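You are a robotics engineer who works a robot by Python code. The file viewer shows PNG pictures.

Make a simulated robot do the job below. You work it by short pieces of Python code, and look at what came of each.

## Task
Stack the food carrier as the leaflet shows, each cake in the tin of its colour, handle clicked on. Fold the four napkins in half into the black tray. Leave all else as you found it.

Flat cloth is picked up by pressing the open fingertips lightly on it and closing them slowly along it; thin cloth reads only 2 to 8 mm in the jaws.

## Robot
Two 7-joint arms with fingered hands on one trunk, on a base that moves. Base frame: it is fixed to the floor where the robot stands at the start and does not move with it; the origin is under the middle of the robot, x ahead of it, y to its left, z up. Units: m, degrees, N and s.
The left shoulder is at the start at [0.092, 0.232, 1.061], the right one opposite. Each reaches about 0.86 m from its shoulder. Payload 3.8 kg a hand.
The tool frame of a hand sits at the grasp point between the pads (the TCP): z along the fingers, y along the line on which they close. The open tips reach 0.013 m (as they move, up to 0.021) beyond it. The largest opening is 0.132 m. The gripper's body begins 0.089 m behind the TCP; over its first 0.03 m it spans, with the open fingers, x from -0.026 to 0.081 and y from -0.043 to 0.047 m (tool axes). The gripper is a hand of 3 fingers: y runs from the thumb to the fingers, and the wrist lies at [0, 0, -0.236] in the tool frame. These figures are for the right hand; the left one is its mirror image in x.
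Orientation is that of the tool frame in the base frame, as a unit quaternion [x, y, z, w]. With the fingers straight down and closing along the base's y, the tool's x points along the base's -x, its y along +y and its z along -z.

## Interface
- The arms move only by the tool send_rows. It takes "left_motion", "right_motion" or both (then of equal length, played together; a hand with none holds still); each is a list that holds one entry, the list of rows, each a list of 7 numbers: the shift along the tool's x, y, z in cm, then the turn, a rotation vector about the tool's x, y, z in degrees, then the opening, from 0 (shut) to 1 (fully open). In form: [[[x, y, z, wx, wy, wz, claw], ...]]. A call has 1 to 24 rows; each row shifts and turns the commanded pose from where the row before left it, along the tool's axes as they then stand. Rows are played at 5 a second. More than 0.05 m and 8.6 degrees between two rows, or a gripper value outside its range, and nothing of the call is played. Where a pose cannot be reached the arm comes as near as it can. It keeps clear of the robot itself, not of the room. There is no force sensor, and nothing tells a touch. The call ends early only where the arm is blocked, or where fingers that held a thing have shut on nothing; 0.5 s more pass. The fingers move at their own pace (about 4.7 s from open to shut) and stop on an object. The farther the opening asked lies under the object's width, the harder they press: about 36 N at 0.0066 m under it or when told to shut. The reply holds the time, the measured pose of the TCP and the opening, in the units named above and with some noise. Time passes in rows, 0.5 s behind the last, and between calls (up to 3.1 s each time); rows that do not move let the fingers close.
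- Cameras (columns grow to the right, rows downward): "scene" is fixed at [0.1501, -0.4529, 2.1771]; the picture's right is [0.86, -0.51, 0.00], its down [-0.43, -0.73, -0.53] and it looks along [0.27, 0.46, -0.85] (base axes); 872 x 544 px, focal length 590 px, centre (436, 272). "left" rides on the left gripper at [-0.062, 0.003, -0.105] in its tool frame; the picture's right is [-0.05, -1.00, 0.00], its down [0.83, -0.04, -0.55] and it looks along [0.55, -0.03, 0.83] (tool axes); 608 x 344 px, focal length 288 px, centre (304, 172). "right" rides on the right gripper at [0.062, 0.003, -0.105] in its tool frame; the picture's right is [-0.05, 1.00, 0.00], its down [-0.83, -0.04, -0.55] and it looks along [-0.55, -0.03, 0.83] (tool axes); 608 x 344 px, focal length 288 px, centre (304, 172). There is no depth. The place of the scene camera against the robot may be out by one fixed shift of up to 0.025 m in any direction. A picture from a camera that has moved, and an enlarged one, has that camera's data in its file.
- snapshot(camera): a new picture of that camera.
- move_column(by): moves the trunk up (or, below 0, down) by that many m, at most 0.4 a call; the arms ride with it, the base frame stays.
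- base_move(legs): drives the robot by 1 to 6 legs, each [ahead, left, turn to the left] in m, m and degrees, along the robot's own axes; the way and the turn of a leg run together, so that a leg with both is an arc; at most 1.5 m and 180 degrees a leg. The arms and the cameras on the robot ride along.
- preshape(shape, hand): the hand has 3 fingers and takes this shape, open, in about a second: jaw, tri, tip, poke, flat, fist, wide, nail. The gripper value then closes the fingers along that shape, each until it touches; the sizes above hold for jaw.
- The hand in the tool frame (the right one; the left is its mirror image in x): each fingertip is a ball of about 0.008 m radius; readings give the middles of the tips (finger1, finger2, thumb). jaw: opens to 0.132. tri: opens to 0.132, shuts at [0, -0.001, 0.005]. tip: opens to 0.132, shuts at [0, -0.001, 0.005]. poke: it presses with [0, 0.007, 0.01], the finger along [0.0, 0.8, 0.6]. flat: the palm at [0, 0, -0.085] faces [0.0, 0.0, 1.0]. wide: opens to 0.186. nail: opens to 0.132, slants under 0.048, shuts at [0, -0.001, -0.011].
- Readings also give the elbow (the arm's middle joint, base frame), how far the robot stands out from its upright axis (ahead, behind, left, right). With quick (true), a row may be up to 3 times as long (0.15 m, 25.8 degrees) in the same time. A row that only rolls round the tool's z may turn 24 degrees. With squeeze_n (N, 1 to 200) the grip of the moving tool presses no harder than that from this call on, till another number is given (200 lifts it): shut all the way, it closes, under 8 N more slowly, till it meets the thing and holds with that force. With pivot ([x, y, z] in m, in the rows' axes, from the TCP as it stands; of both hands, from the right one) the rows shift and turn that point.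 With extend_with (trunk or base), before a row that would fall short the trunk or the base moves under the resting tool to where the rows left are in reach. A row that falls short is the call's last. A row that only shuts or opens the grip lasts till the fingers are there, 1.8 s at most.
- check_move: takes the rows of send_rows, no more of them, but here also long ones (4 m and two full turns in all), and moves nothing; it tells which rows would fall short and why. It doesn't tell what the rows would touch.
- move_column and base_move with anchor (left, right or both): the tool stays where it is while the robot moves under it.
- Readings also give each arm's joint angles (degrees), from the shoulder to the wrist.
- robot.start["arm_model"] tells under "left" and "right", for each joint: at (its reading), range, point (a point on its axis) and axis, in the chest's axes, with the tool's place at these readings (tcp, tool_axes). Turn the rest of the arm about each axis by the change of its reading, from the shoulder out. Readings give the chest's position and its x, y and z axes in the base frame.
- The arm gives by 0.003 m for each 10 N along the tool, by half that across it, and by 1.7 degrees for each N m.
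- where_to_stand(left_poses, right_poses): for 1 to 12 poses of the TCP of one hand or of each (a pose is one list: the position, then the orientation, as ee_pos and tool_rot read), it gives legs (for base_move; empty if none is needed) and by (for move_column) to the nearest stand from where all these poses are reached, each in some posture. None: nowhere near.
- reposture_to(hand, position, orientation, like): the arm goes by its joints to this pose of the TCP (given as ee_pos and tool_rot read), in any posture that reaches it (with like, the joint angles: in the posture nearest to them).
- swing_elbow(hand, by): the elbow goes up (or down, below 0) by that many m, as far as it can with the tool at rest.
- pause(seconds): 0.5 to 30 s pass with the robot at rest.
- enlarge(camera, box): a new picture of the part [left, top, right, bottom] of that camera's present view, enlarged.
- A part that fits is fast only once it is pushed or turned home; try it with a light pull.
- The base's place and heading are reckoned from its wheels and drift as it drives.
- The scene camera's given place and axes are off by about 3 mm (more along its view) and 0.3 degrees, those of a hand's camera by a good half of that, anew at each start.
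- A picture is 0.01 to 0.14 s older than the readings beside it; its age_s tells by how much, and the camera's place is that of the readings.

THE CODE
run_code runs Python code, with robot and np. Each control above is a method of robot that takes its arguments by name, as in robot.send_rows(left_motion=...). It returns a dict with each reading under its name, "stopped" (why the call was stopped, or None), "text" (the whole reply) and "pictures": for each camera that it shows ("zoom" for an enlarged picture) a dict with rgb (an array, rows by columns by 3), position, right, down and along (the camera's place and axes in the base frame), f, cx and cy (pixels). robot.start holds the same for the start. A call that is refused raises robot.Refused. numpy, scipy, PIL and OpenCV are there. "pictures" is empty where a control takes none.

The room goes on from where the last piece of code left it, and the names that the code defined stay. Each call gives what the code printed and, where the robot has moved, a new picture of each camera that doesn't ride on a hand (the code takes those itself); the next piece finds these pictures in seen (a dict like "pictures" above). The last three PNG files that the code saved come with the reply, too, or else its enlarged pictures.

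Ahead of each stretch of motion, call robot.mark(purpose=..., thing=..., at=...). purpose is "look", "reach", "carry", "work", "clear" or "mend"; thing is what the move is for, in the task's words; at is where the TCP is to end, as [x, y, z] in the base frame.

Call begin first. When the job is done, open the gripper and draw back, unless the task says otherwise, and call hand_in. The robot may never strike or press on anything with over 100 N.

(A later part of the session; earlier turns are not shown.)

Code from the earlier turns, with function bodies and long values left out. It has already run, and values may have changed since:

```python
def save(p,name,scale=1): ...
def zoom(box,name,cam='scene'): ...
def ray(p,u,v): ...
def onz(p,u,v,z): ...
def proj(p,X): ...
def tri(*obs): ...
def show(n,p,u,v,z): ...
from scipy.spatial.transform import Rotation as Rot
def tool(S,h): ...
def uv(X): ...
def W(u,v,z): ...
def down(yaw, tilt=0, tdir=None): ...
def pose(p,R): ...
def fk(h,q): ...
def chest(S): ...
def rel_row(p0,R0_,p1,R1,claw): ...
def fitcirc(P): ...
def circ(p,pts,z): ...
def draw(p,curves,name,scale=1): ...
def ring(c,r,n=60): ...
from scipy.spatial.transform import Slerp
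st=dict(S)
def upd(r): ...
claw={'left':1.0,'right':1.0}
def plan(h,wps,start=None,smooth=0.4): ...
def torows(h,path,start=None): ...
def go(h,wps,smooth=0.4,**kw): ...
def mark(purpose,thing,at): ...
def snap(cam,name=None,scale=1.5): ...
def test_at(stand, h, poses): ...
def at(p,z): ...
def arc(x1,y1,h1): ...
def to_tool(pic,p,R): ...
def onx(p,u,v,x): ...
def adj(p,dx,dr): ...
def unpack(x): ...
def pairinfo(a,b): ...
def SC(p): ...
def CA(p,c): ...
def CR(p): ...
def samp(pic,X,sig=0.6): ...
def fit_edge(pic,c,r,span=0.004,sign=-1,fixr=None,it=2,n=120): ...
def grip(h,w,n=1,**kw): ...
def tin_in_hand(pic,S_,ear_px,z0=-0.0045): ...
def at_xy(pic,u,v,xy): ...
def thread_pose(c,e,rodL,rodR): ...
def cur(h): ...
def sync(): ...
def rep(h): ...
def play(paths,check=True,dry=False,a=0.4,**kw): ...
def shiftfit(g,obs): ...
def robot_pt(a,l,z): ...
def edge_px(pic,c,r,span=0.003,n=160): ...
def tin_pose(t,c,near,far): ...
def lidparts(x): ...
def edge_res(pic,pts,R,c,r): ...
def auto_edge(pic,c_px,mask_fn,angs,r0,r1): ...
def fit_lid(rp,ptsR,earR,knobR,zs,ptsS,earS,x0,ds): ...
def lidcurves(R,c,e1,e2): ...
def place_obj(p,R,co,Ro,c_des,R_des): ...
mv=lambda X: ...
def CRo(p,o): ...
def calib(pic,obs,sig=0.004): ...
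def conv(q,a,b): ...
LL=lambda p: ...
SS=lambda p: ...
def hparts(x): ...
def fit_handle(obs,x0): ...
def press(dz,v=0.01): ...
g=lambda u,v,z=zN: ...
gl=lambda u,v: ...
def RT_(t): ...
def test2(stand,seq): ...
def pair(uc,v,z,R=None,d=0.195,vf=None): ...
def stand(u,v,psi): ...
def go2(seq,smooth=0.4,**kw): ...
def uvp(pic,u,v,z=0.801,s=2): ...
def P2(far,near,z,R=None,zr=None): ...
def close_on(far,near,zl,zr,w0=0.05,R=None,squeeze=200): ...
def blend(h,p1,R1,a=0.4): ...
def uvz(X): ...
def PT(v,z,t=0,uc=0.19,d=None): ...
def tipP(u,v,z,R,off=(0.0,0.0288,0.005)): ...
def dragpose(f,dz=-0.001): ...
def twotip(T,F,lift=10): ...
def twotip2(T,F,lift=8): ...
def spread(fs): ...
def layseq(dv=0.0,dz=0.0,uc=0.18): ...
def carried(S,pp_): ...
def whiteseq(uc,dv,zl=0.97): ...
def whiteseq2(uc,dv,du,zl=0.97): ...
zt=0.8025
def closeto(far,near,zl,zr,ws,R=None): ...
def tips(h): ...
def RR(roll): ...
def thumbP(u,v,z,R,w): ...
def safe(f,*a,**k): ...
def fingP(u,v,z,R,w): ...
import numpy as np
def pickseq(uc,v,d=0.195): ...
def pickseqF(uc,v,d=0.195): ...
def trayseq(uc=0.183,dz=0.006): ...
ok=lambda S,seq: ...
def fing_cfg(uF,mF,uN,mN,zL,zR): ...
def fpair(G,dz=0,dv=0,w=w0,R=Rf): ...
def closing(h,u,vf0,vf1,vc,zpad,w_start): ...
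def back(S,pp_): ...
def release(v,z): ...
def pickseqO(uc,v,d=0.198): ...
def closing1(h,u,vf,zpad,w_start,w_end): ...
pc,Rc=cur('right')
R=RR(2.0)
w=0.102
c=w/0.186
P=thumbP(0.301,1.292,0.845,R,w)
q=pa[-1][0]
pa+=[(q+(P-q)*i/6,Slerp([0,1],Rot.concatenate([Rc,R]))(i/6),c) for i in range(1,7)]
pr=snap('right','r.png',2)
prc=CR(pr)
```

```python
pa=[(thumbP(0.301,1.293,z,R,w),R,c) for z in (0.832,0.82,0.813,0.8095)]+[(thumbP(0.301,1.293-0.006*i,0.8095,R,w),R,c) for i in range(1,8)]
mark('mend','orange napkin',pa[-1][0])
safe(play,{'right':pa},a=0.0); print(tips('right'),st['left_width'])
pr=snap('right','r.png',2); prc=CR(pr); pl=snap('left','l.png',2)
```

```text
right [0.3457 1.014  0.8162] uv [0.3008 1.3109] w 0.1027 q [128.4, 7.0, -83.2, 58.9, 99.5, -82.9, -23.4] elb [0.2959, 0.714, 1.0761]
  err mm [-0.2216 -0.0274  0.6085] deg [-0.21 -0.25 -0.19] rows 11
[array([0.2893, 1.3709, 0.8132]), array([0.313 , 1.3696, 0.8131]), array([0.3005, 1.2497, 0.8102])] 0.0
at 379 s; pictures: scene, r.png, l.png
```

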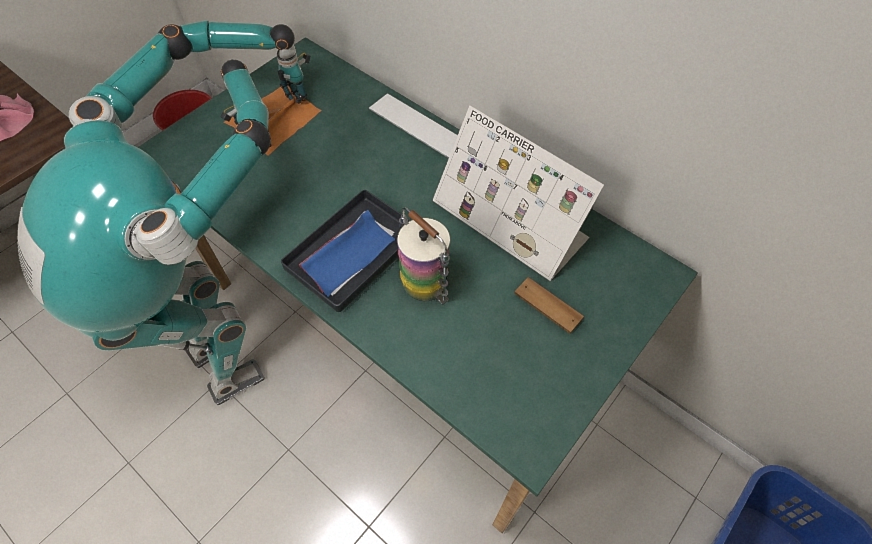

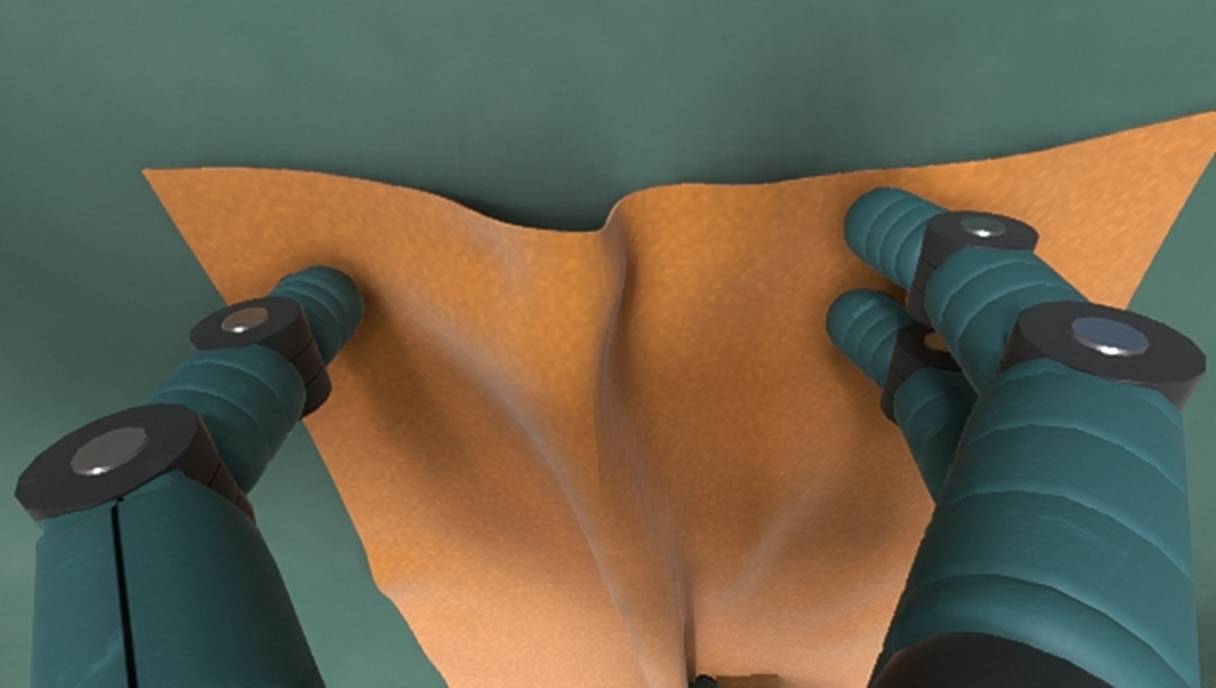

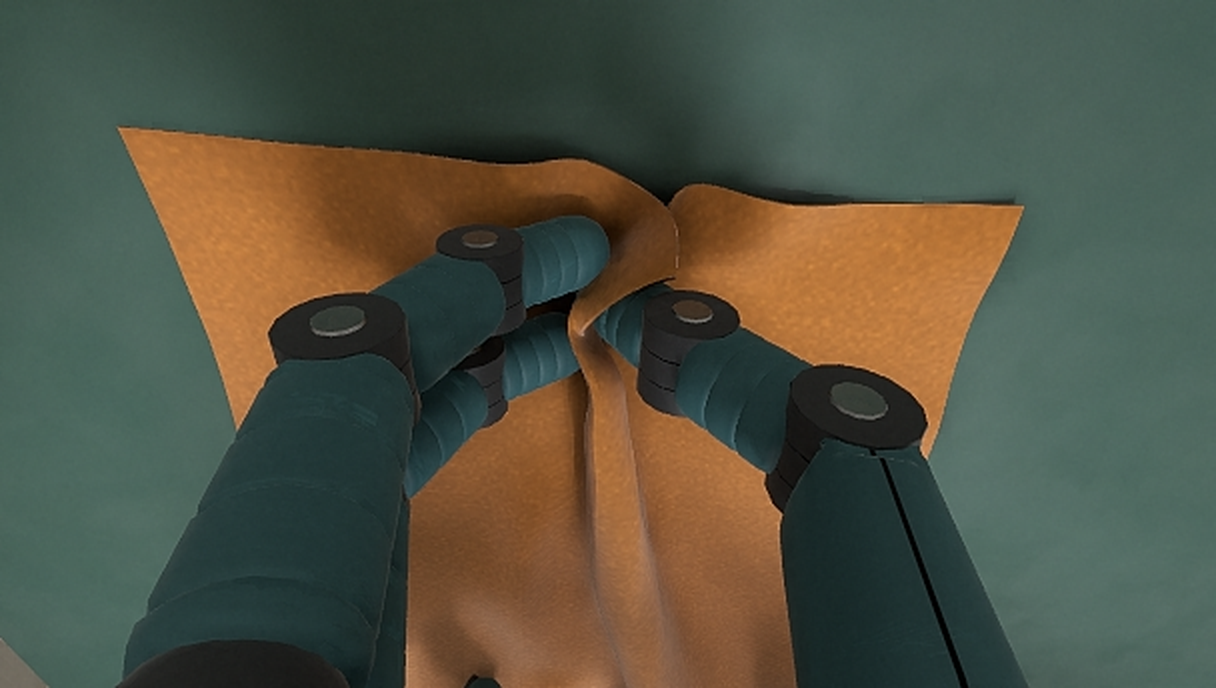

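```python
pa=[(thumbP(0.303,1.251-0.006*i,0.8092,R,w),R,c) for i in range(1,6)]
safe(play,{'right':pa},a=0.0); print(tips('right'),st['left_width'])
pr=snap('right','r.png',2); prc=CR(pr); pl=snap('left','l.png',2)
```

```text
right [0.3573 0.9866 0.8162] uv [0.3027 1.2812] w 0.1019 q [127.9, 12.7, -84.4, 65.6, 100.0, -81.8, -22.6] elb [0.3123, 0.6861, 1.081]
  err mm [-0.3711  0.2483  0.9085] deg [-0.21 -0.25 -0.19] rows 5
[array([0.2912, 1.3412, 0.8132]), array([0.3149, 1.3399, 0.8131]), array([0.3029, 1.2212, 0.8098])] 0.0
at 380 s; pictures: scene, r.png, l.png
```

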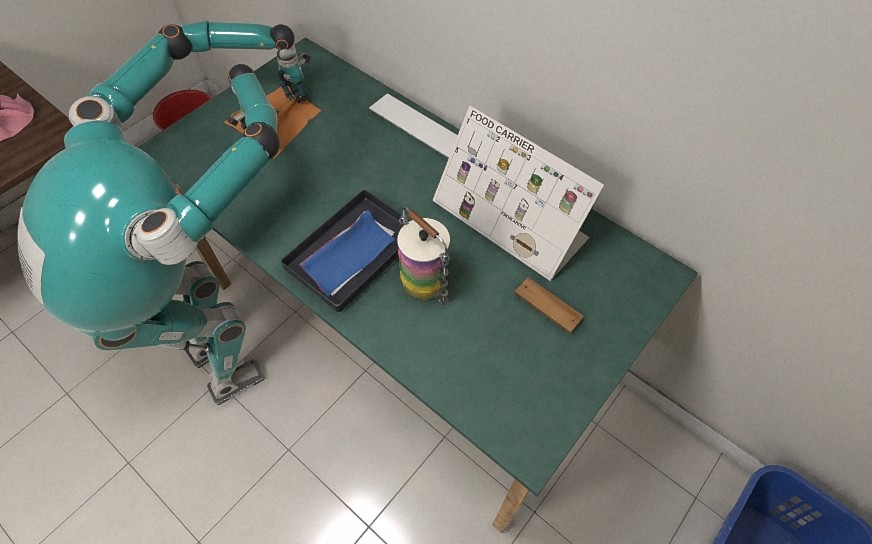

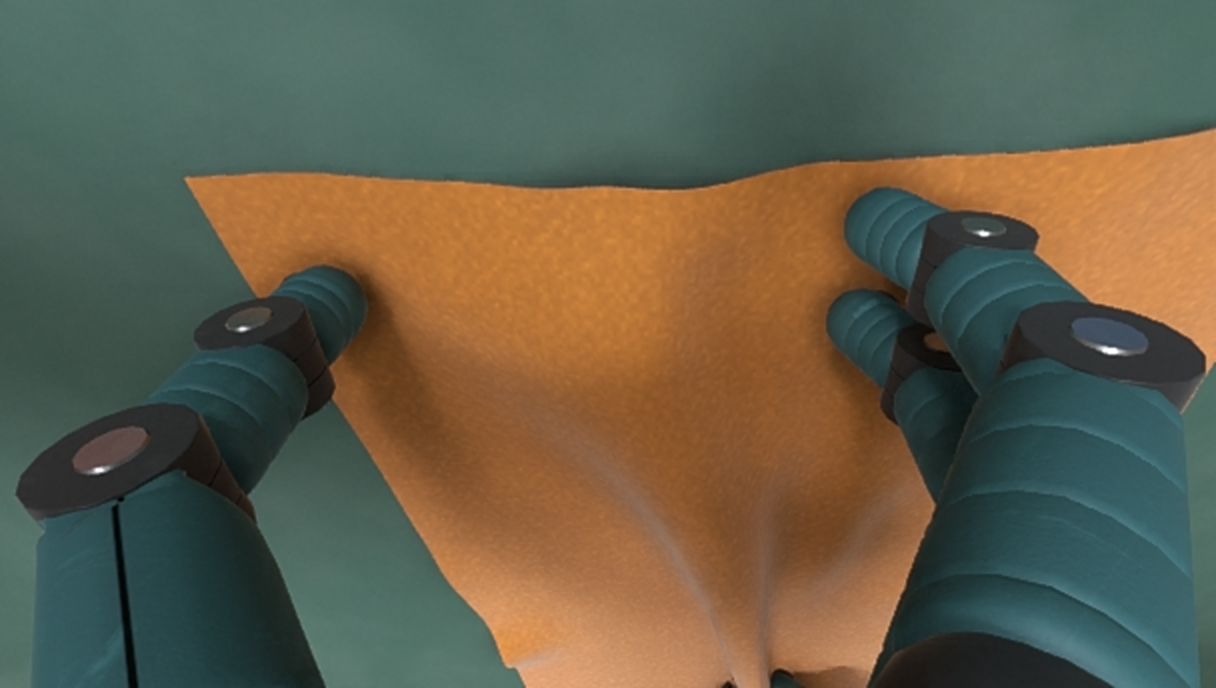

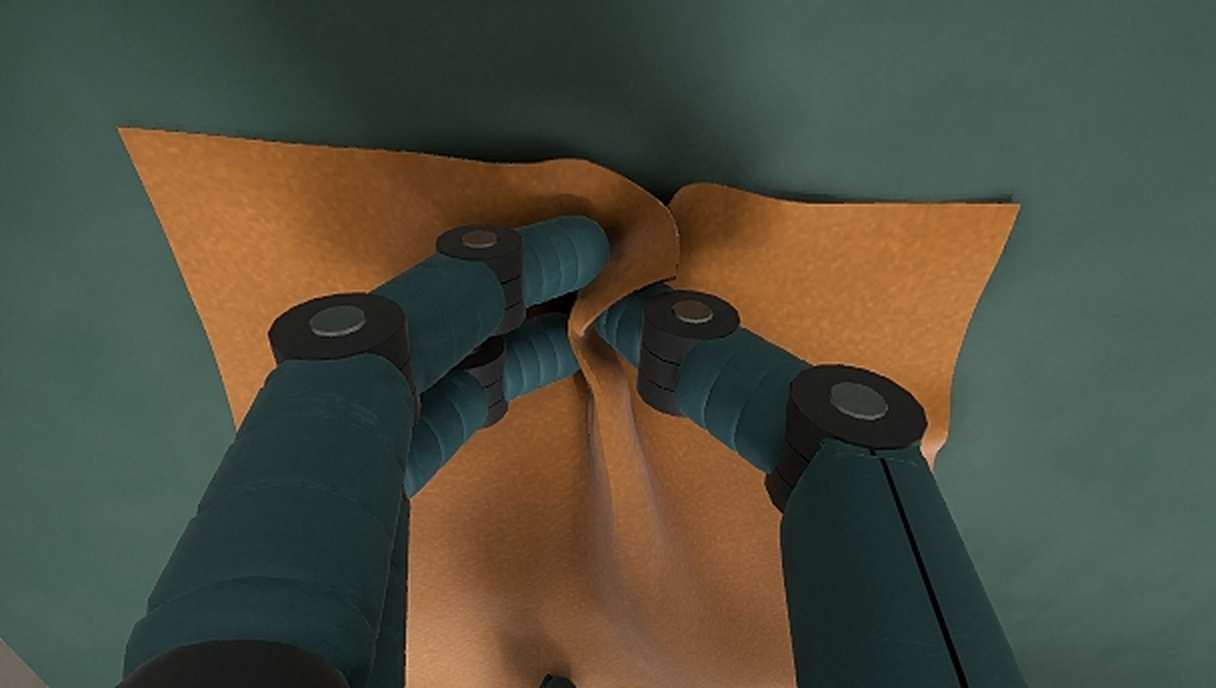

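```python
print('right',uvp(prc,185,177,zt),uvp(prc,250,285,zt),'left',uvp(prc,1214,365,zt),uvp(prc,1185,410,zt),'bump',uvp(prc,690,189,0.81),'edge mid',uvp(prc,760,175,0.805))
vr=uvp(prc,250,285,zt)[1]; vl=uvp(prc,1214,365,zt)[1]; print(vl-vr, vl-0.1225, vr+0.1225)
```

```text
right [0.2728 1.1955] [0.2977 1.1988] left [0.3375 1.4353] [0.3527 1.4353] bump [0.2794 1.2971] edge mid [0.2791 1.312 ]
0.2364860839026608 1.3127583896950776 1.321272305792417
at 380 s; pictures: none, as the robot has not moved
```

```python
pc,Rc=cur('right'); R=RR(1.6); w=0.043; c=w/0.186
P=thumbP(0.306,1.284,0.8105,R,w)
pa=[(pc+[0,0,0.008],Rc,claw['right']),(pc+[0,0,0.022],Rc,c)]
q=pa[-1][0]; Q=P+[0,0,0.024]
pa+=[(q+(Q-q)*i/7,Slerp([0,1],Rot.concatenate([Rc,R]))(i/7),c) for i in range(1,8)]
pa+=[(P+[0,0,dz],R,c) for dz in (0.02,0.012,0.005,0,0)]
for i in range(1,4):
    x=w-0.0035*i; pa.append((thumbP(0.306,1.284+0.0035*i,0.8105,R,x),R,x/0.186))
mark('work','orange napkin',pa[-1][0])
safe(play,{'right':pa},a=0.0,squeeze_n=12); print(tips('right'),st['left_width'])
pr=snap('right','r.png',2); prc=CR(pr); pl=snap('left','l.png',2)
```

```text
right [0.3472 1.0238 0.8148] uv [0.3054 1.3196] w 0.0234 q [129.2, 4.2, -84.1, 53.8, 101.0, -83.1, -25.8] elb [0.2871, 0.7272, 1.075]
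  err mm [-0.5498 -0.1863 -0.4035] deg [-0.12  0.18 -0.19] rows 17
[array([0.294 , 1.3357, 0.8113]), array([0.3169, 1.3362, 0.8116]), array([0.3055, 1.3046, 0.8121])] 0.0
at 384 s; pictures: scene, r.png, l.png
```

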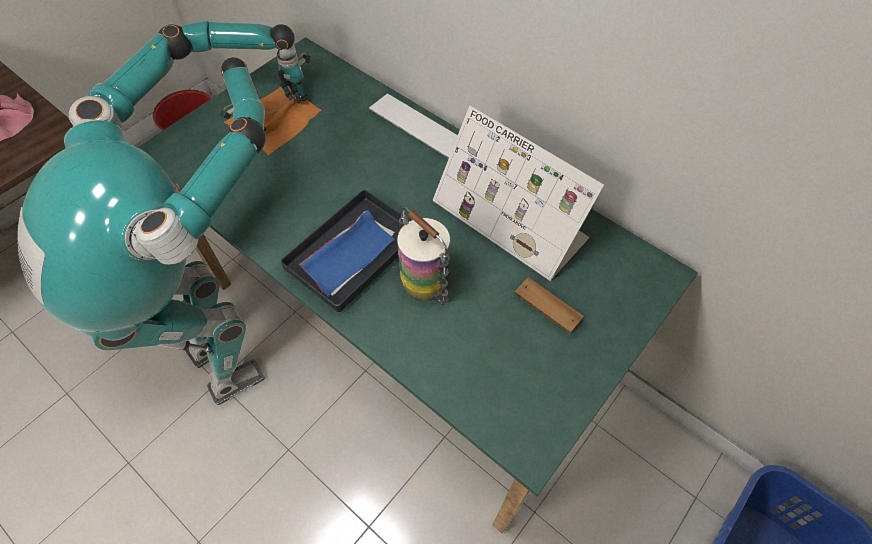

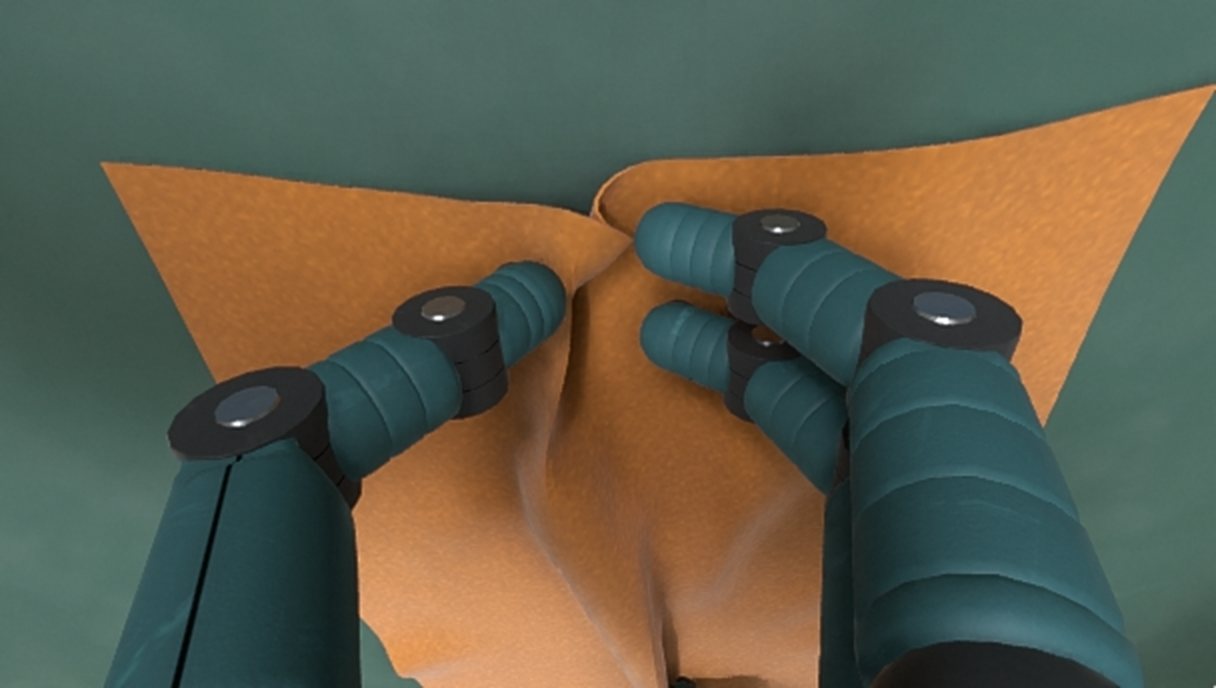

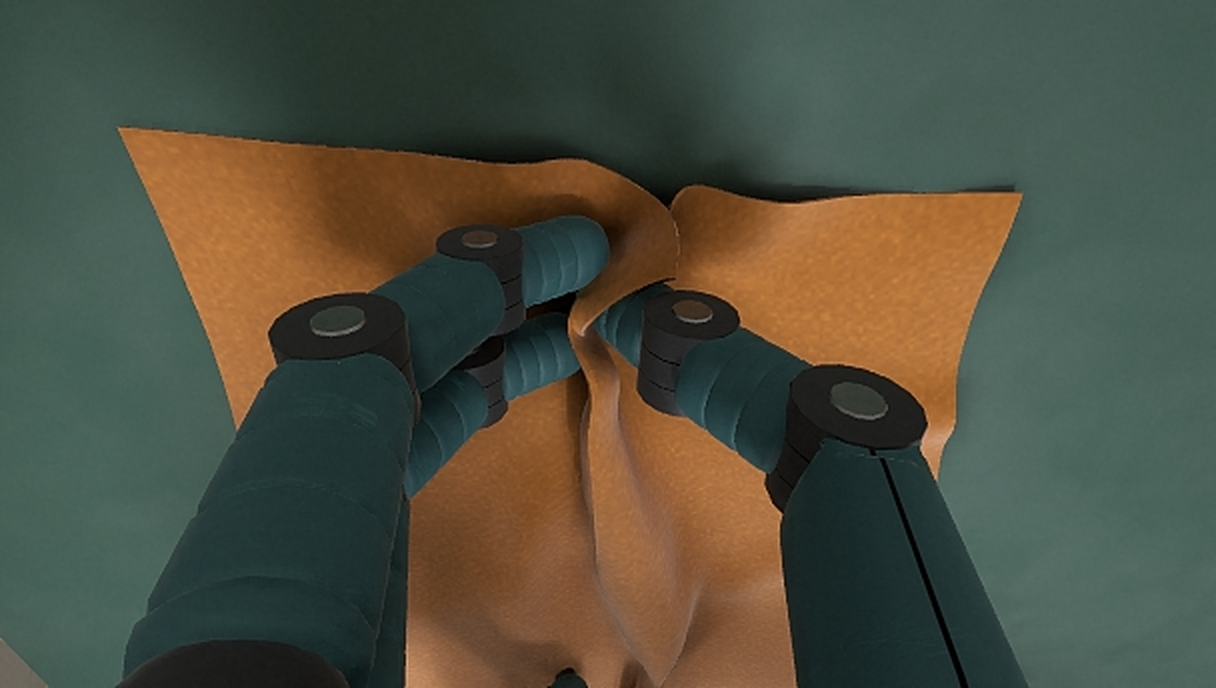

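```python
print('right',uvp(prc,100,162,zt),uvp(prc,165,285,zt),'left',uvp(prc,1214,85,zt),uvp(prc,1115,285,zt))
w=0.034; c=w/0.186; R=RR(-3.0); R0_=RR(0)
pa=[(fingP(0.306,1.340,0.8145,R0_,0.026),R0_,0.027/0.186),(fingP(0.306,1.346,0.8150,R0_,w),R0_,c),(fingP(0.306,1.350,0.8145,R,w),R,c),(fingP(0.306,1.350,0.8095,R,w),R,c),(fingP(0.306,1.350,0.8092,R,w),R,c)]
pa+=[(fingP(0.306,1.350-0.004*i,0.8092,R,w),R,c) for i in range(1,7)]
mark('work','orange napkin',pa[-1][0])
safe(play,{'right':pa},a=0.0,squeeze_n=12); print(tips('right'),st['left_width'])
pr=snap('right','r.png',2); prc=CR(pr); pl=snap('left','l.png',2)
```

```text
right [0.2714 1.2191] [0.2988 1.2189] left [0.2704 1.4367] [0.3133 1.436 ]
right [0.3521 1.0084 0.8182] uv [0.305  1.3035] w 0.0338 q [129.9, 4.2, -84.6, 53.9, 100.0, -86.6, -25.7] elb [0.286, 0.7279, 1.079]
  err mm [-1.6703  1.7128  2.3989] deg [ 0.29  0.21 -0.08] rows 11
[array([0.2928, 1.3302, 0.8119]), array([0.317 , 1.3277, 0.8108]), array([0.3046, 1.2778, 0.8159])] 0.0
at 387 s; pictures: scene, r.png, l.png
```

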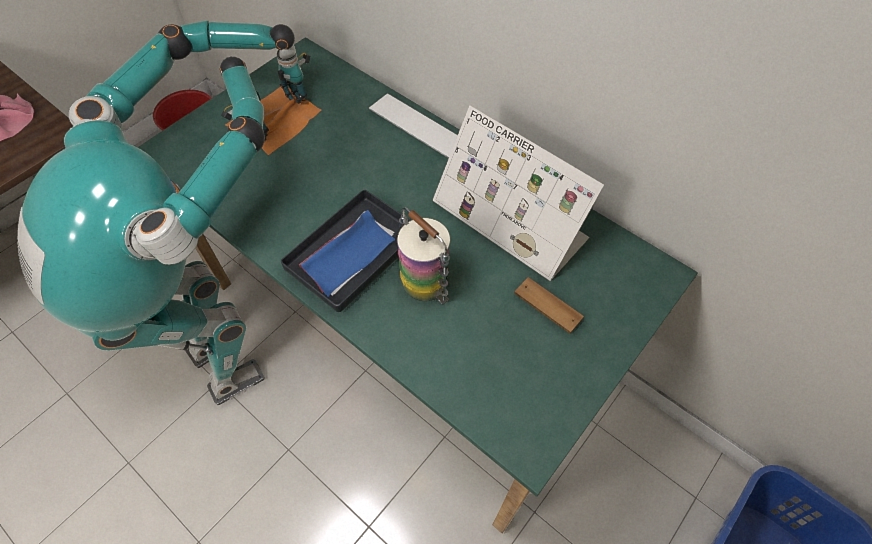

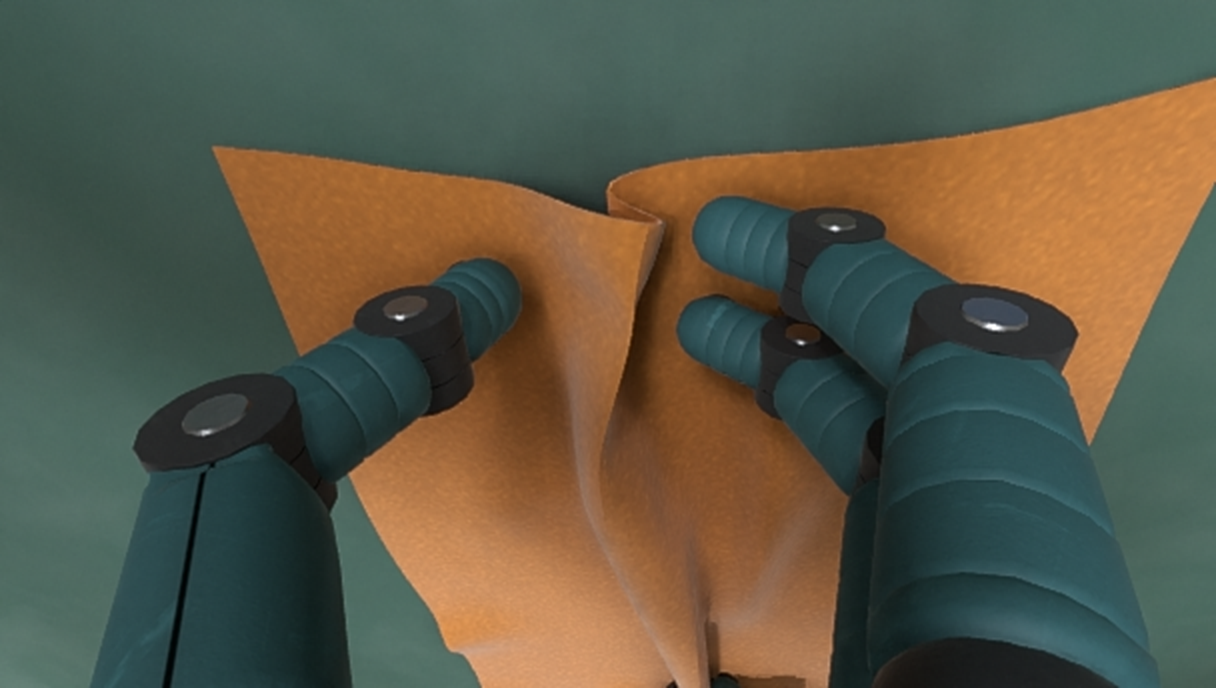

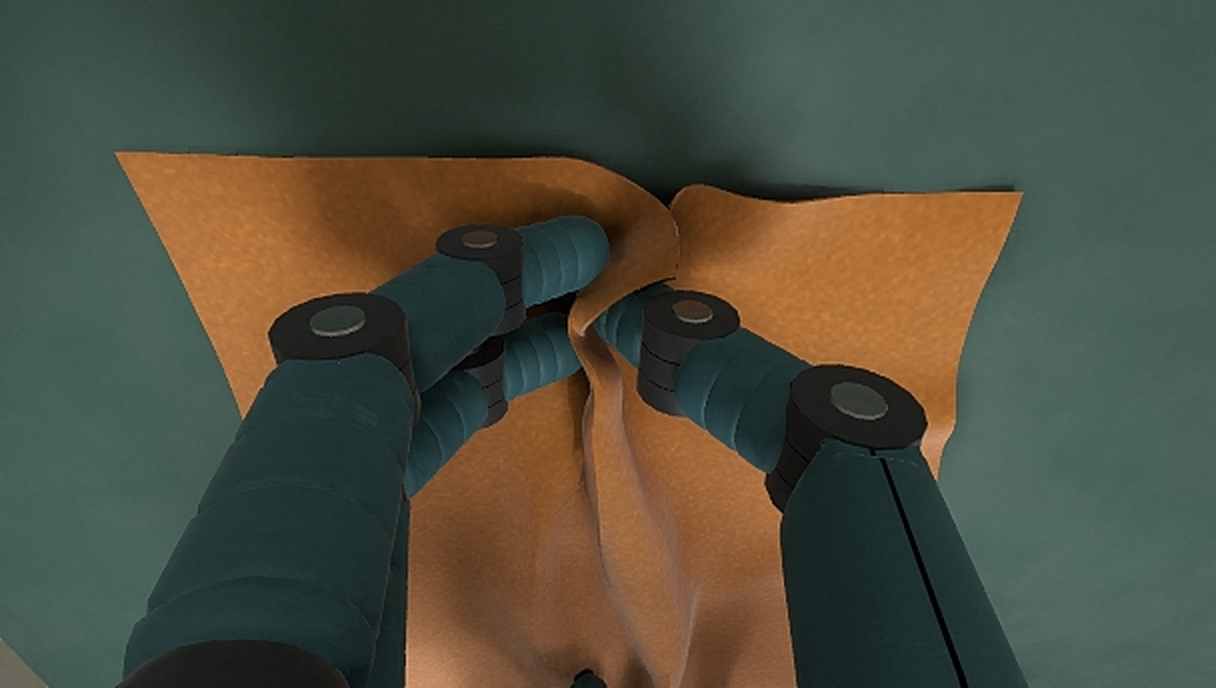

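```python
pr=snap('right','r.png',2); prc=CR(pr)
print('right',uvp(prc,212,146,zt),uvp(prc,270,285,zt),'left',uvp(prc,1214,185,zt),uvp(prc,1160,295,zt))
print('nose',uvp(prc,635,290,0.825),uvp(prc,660,222,0.825),'foot',uvp(prc,608,190,0.806),'back foot',uvp(prc,500,182,0.804))
print(tips('right'),st['right_width'],st['left_width'],st['clock'])
z1=zoom([220,70,380,210],'z1.png','right'); z2=zoom([240,240,400,344],'z2.png','left')
```

```text
right [0.2717 1.2179] [0.3048 1.2177] left [0.2874 1.4224] [0.3124 1.4233]
nose [0.2962 1.3072] [0.2827 1.312 ] foot [0.283  1.3016] back foot [0.2811 1.2788]
[array([0.2928, 1.3302, 0.8119]), array([0.317 , 1.3277, 0.8108]), array([0.3046, 1.2778, 0.8159])] 0.0338 0.0 386.8
at 387 s; pictures: r.png, z1.png, z2.png
```

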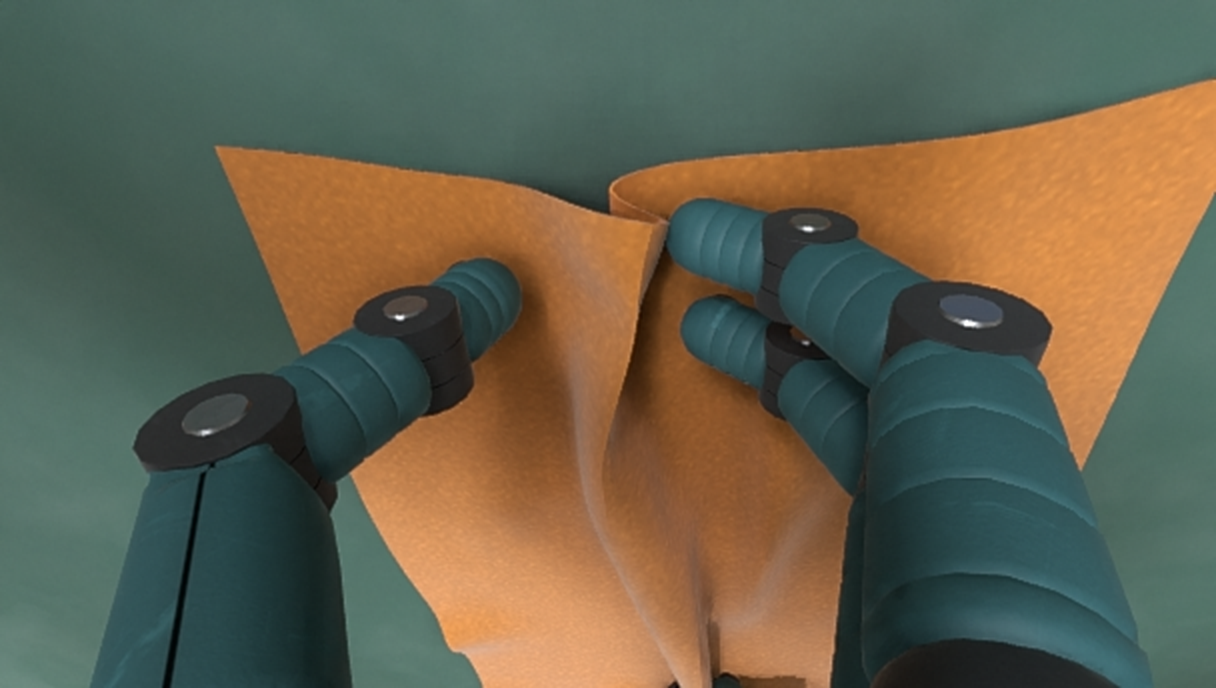

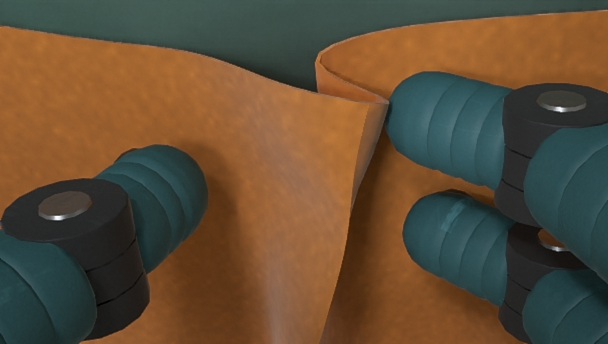

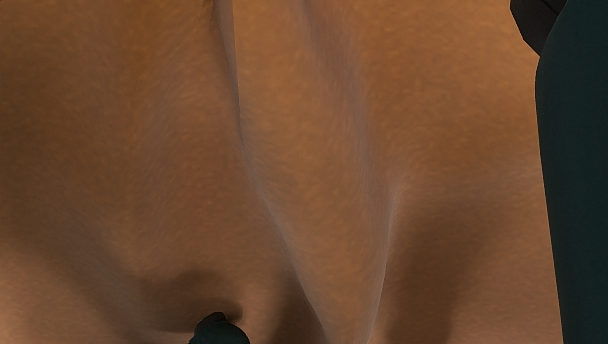

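```python
def tf(vt,zt_,vf,zf,u=0.306):
    d=np.hypot(vf-vt,zf-zt_); w=d-0.017
    roll=np.degrees(np.arctan2(zf-zt_+0.0013,vf-vt))   # >0: thumb lower
    R=RR(roll); return (fingP(u,vf,zf,R,w),R,w/0.186)
pa=[tf(1.278,0.8185,1.330,0.8150),tf(1.278,0.8195,1.338,0.8170),tf(1.278,0.8195,1.346,0.8170),tf(1.278,0.8195,1.354,0.8170),tf(1.278,0.8190,1.362,0.8165),tf(1.278,0.8175,1.363,0.8140),tf(1.278,0.8150,1.363,0.8093),tf(1.278,0.8150,1.363,0.8093)]
for i in range(1,9): pa.append(tf(1.277,0.8148,1.363-0.0045*i,0.8093))
print([round(x[2]*0.186,4) for x in pa])
mark('work','orange napkin',pa[-1][0])
safe(play,{'right':pa},a=0.0,squeeze_n=12); print(tips('right'),st['left_width'])
pr=snap('right','r.png',2); prc=CR(pr); pl=snap('left','l.png',2)
```

```text
[np.float64(0.0351), np.float64(0.0431), np.float64(0.051), np.float64(0.059), np.float64(0.067), np.float64(0.0681), np.float64(0.0682), np.float64(0.0682), np.float64(0.0647), np.float64(0.0602), np.float64(0.0557), np.float64(0.0512), np.float64(0.0467), np.float64(0.0423), np.float64(0.0378), np.float64(0.0333)]
right [0.3522 1.0103 0.8189] uv [0.3057 1.3052] w 0.0382 q [131.1, 2.5, -86.3, 51.5, 101.1, -87.1, -26.3] elb [0.28, 0.736, 1.082]
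  err mm [-1.055   2.1322  2.2552] deg [ 0.51 -0.04 -0.05] rows 16
[array([0.2937, 1.3296, 0.8124]), array([0.3177, 1.3377, 0.8117]), array([0.3058, 1.2797, 0.8166])] 0.0
at 391 s; pictures: scene, r.png, l.png
```

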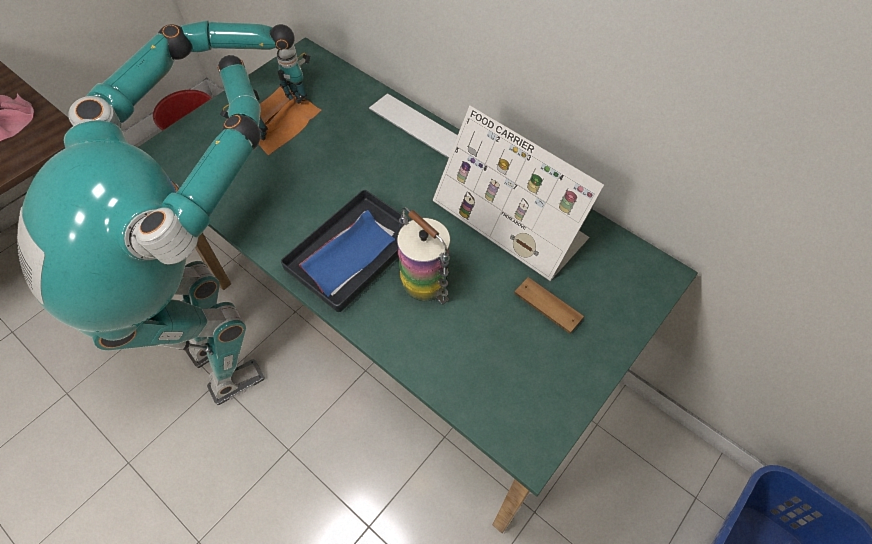

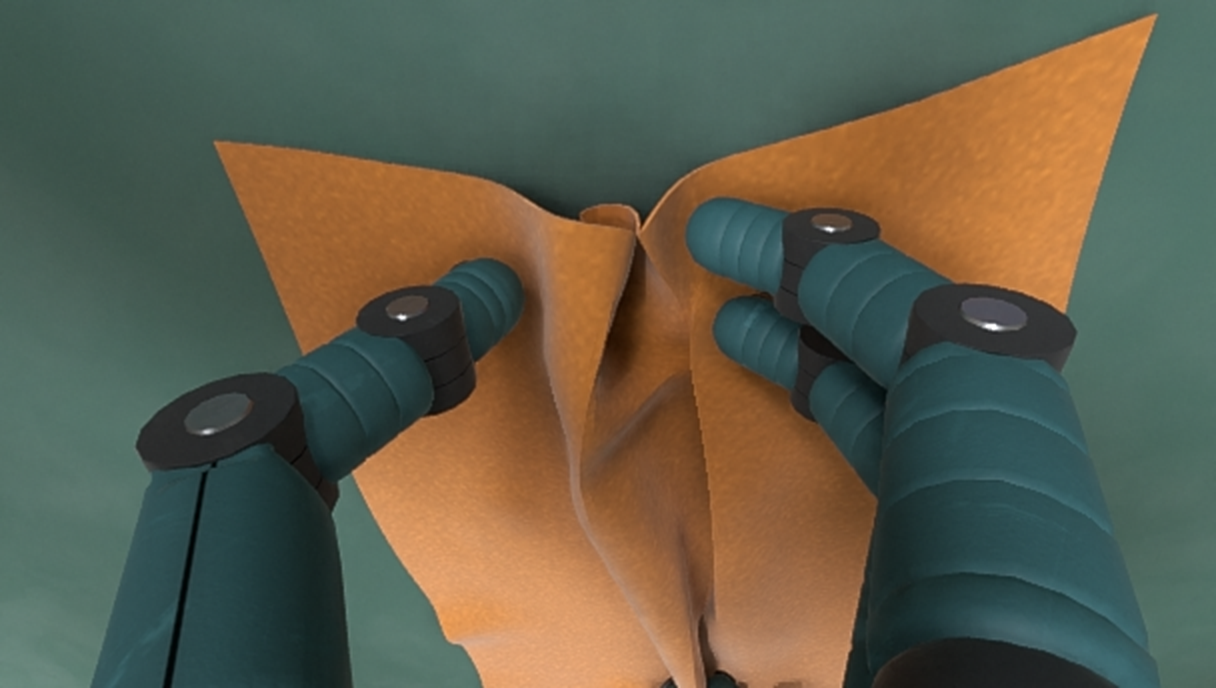

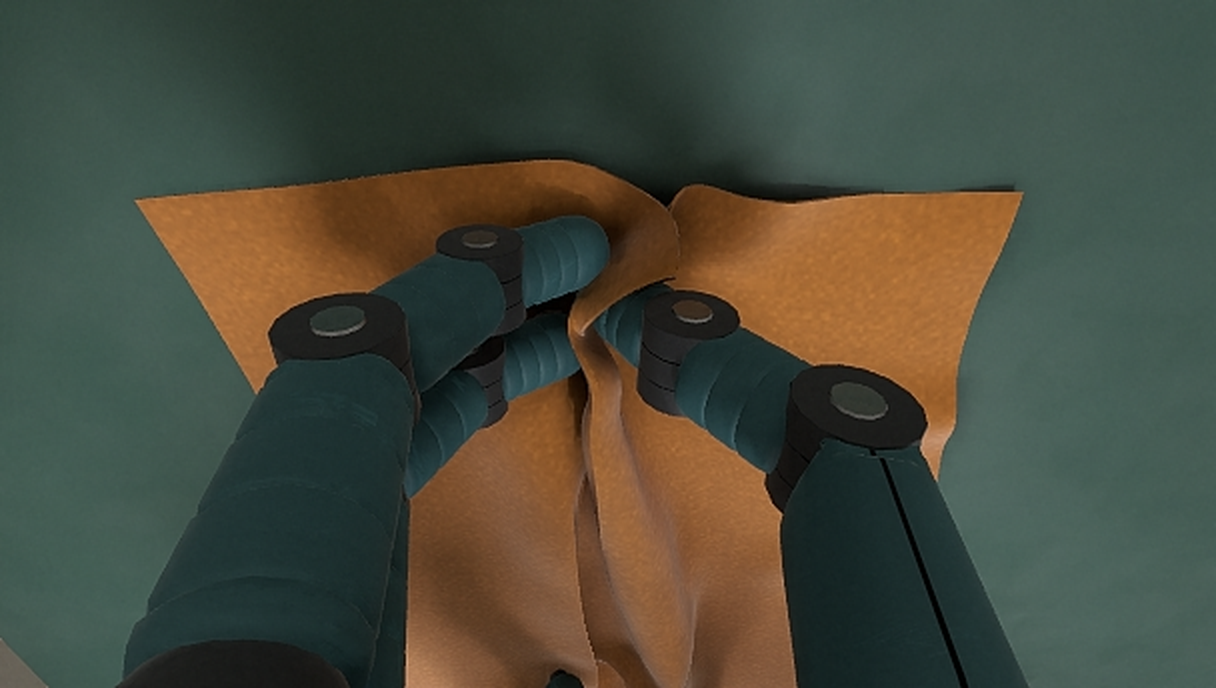

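```python
print('right',uvp(prc,213,141,zt),uvp(prc,270,285,zt),'left',uvp(prc,1158,14,zt),uvp(prc,1075,285,zt))
RLv=RR(0.0)
pa=[(W(0.306,v,z),RLv,w/0.186) for v,z,w in ((1.306,0.8165,0.030),(1.307,0.8162,0.025),(1.308,0.8160,0.020),(1.3085,0.8160,0.015),(1.309,0.8160,0.0),(1.309,0.8160,0.0),(1.309,0.8160,0.0))]
mark('work','orange napkin',pa[-1][0])
safe(play,{'right':pa},a=0.0,squeeze_n=12); print(tips('right'),st['left_width'])
pr=snap('right','r.png',2); prc=CR(pr); pl=snap('left','l.png',2)
```

```text
right [0.2718 1.2184] [0.3068 1.2174] left [0.2568 1.3992] [0.309  1.4051]
right [0.3505 1.014  0.8165] uv [0.3053 1.3093] w 0.0088 q [129.5, 5.1, -84.8, 55.1, 100.9, -84.1, -25.7] elb [0.2891, 0.723, 1.0791]
  err mm [-0.7432  0.0516  0.5   ] deg [-0.13  0.09  0.26] rows 7
[array([0.2934, 1.3176, 0.8125]), array([0.3169, 1.3199, 0.814 ]), array([0.305 , 1.3039, 0.8153])] 0.0
at 393 s; pictures: scene, r.png, l.png
```

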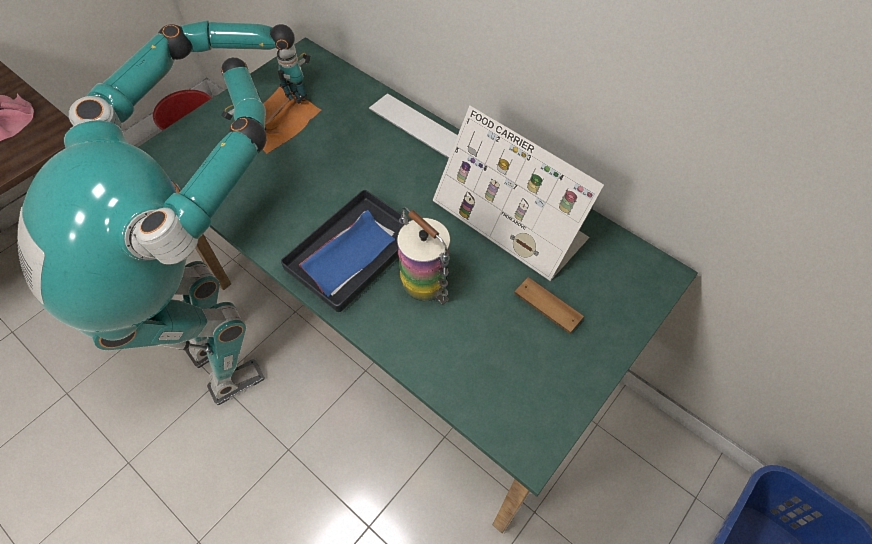

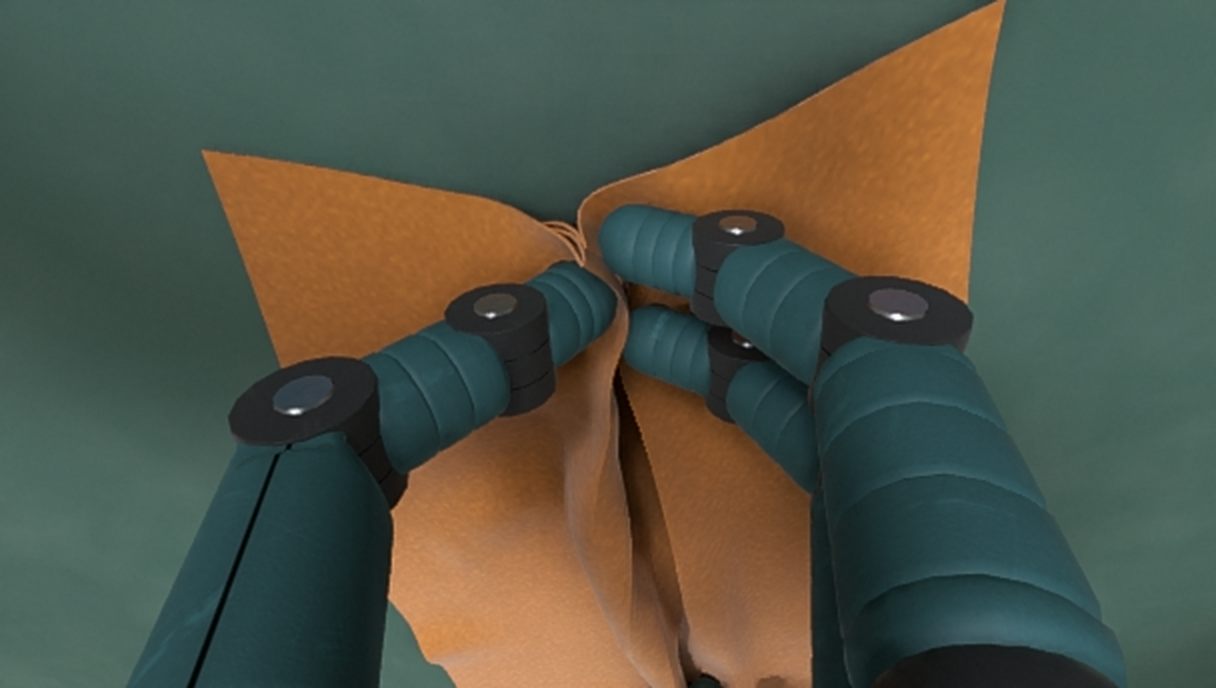

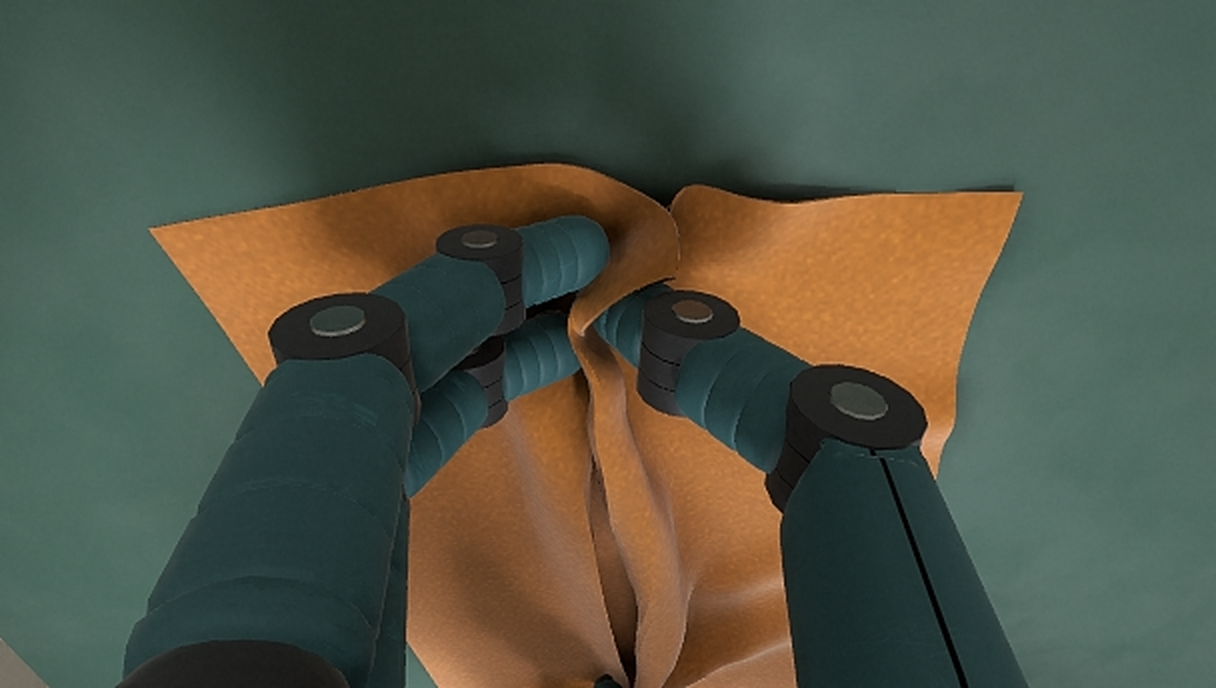

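```python
print('right',uvp(prc,201,150,zt),uvp(prc,255,290,zt),'left',uvp(prc,1005,0,zt),uvp(prc,972,270,zt))
mark('carry','orange napkin',PT(0.79,0.85,28,0.183)[1][0])
dH=0.192
seq=[(P2((0.4955,1.325),(0.305,1.311),0.85),0.0,0.06),(P2((0.492,1.315),(0.300,1.308),0.90),0.0,0.09),(PT(1.285,0.955,0,0.365),0.0,0.11)]
safe(go2,seq,squeeze_n=12); print(st['left_width'],st['right_width'])
pl=snap('left','l.png',2); pr=snap('right','r.png',2); z=zoom([215,50,345,150],'z1.png')
```

```text
right [0.2718 1.2263] [0.3039 1.2249] left [0.2533 1.3803] [0.3063 1.3899]
left [0.5053 1.0426 0.9545] uv [0.4609 1.2854] w 0.0 q [130.9, 57.1, -86.4, 64.3, -73.7, 96.2, -42.3] elb [0.233, 1.16, 1.151]
  err mm [-0.2197  0.3713 -0.5   ] deg [ 0.11  0.02 -0.3 ] rows 11
right [0.3238 0.9798 0.9555] uv [0.2689 1.2858] w 0.006 q [140.4, 15.6, -77.0, 67.0, 108.5, -94.4, -19.7] elb [0.2942, 0.684, 1.16]
  err mm [-0.3876  0.6797  0.5   ] deg [-0.24  0.07  0.26] rows 11
0.0 0.006
at 396 s; pictures: scene, l.png, r.png, z1.png
```

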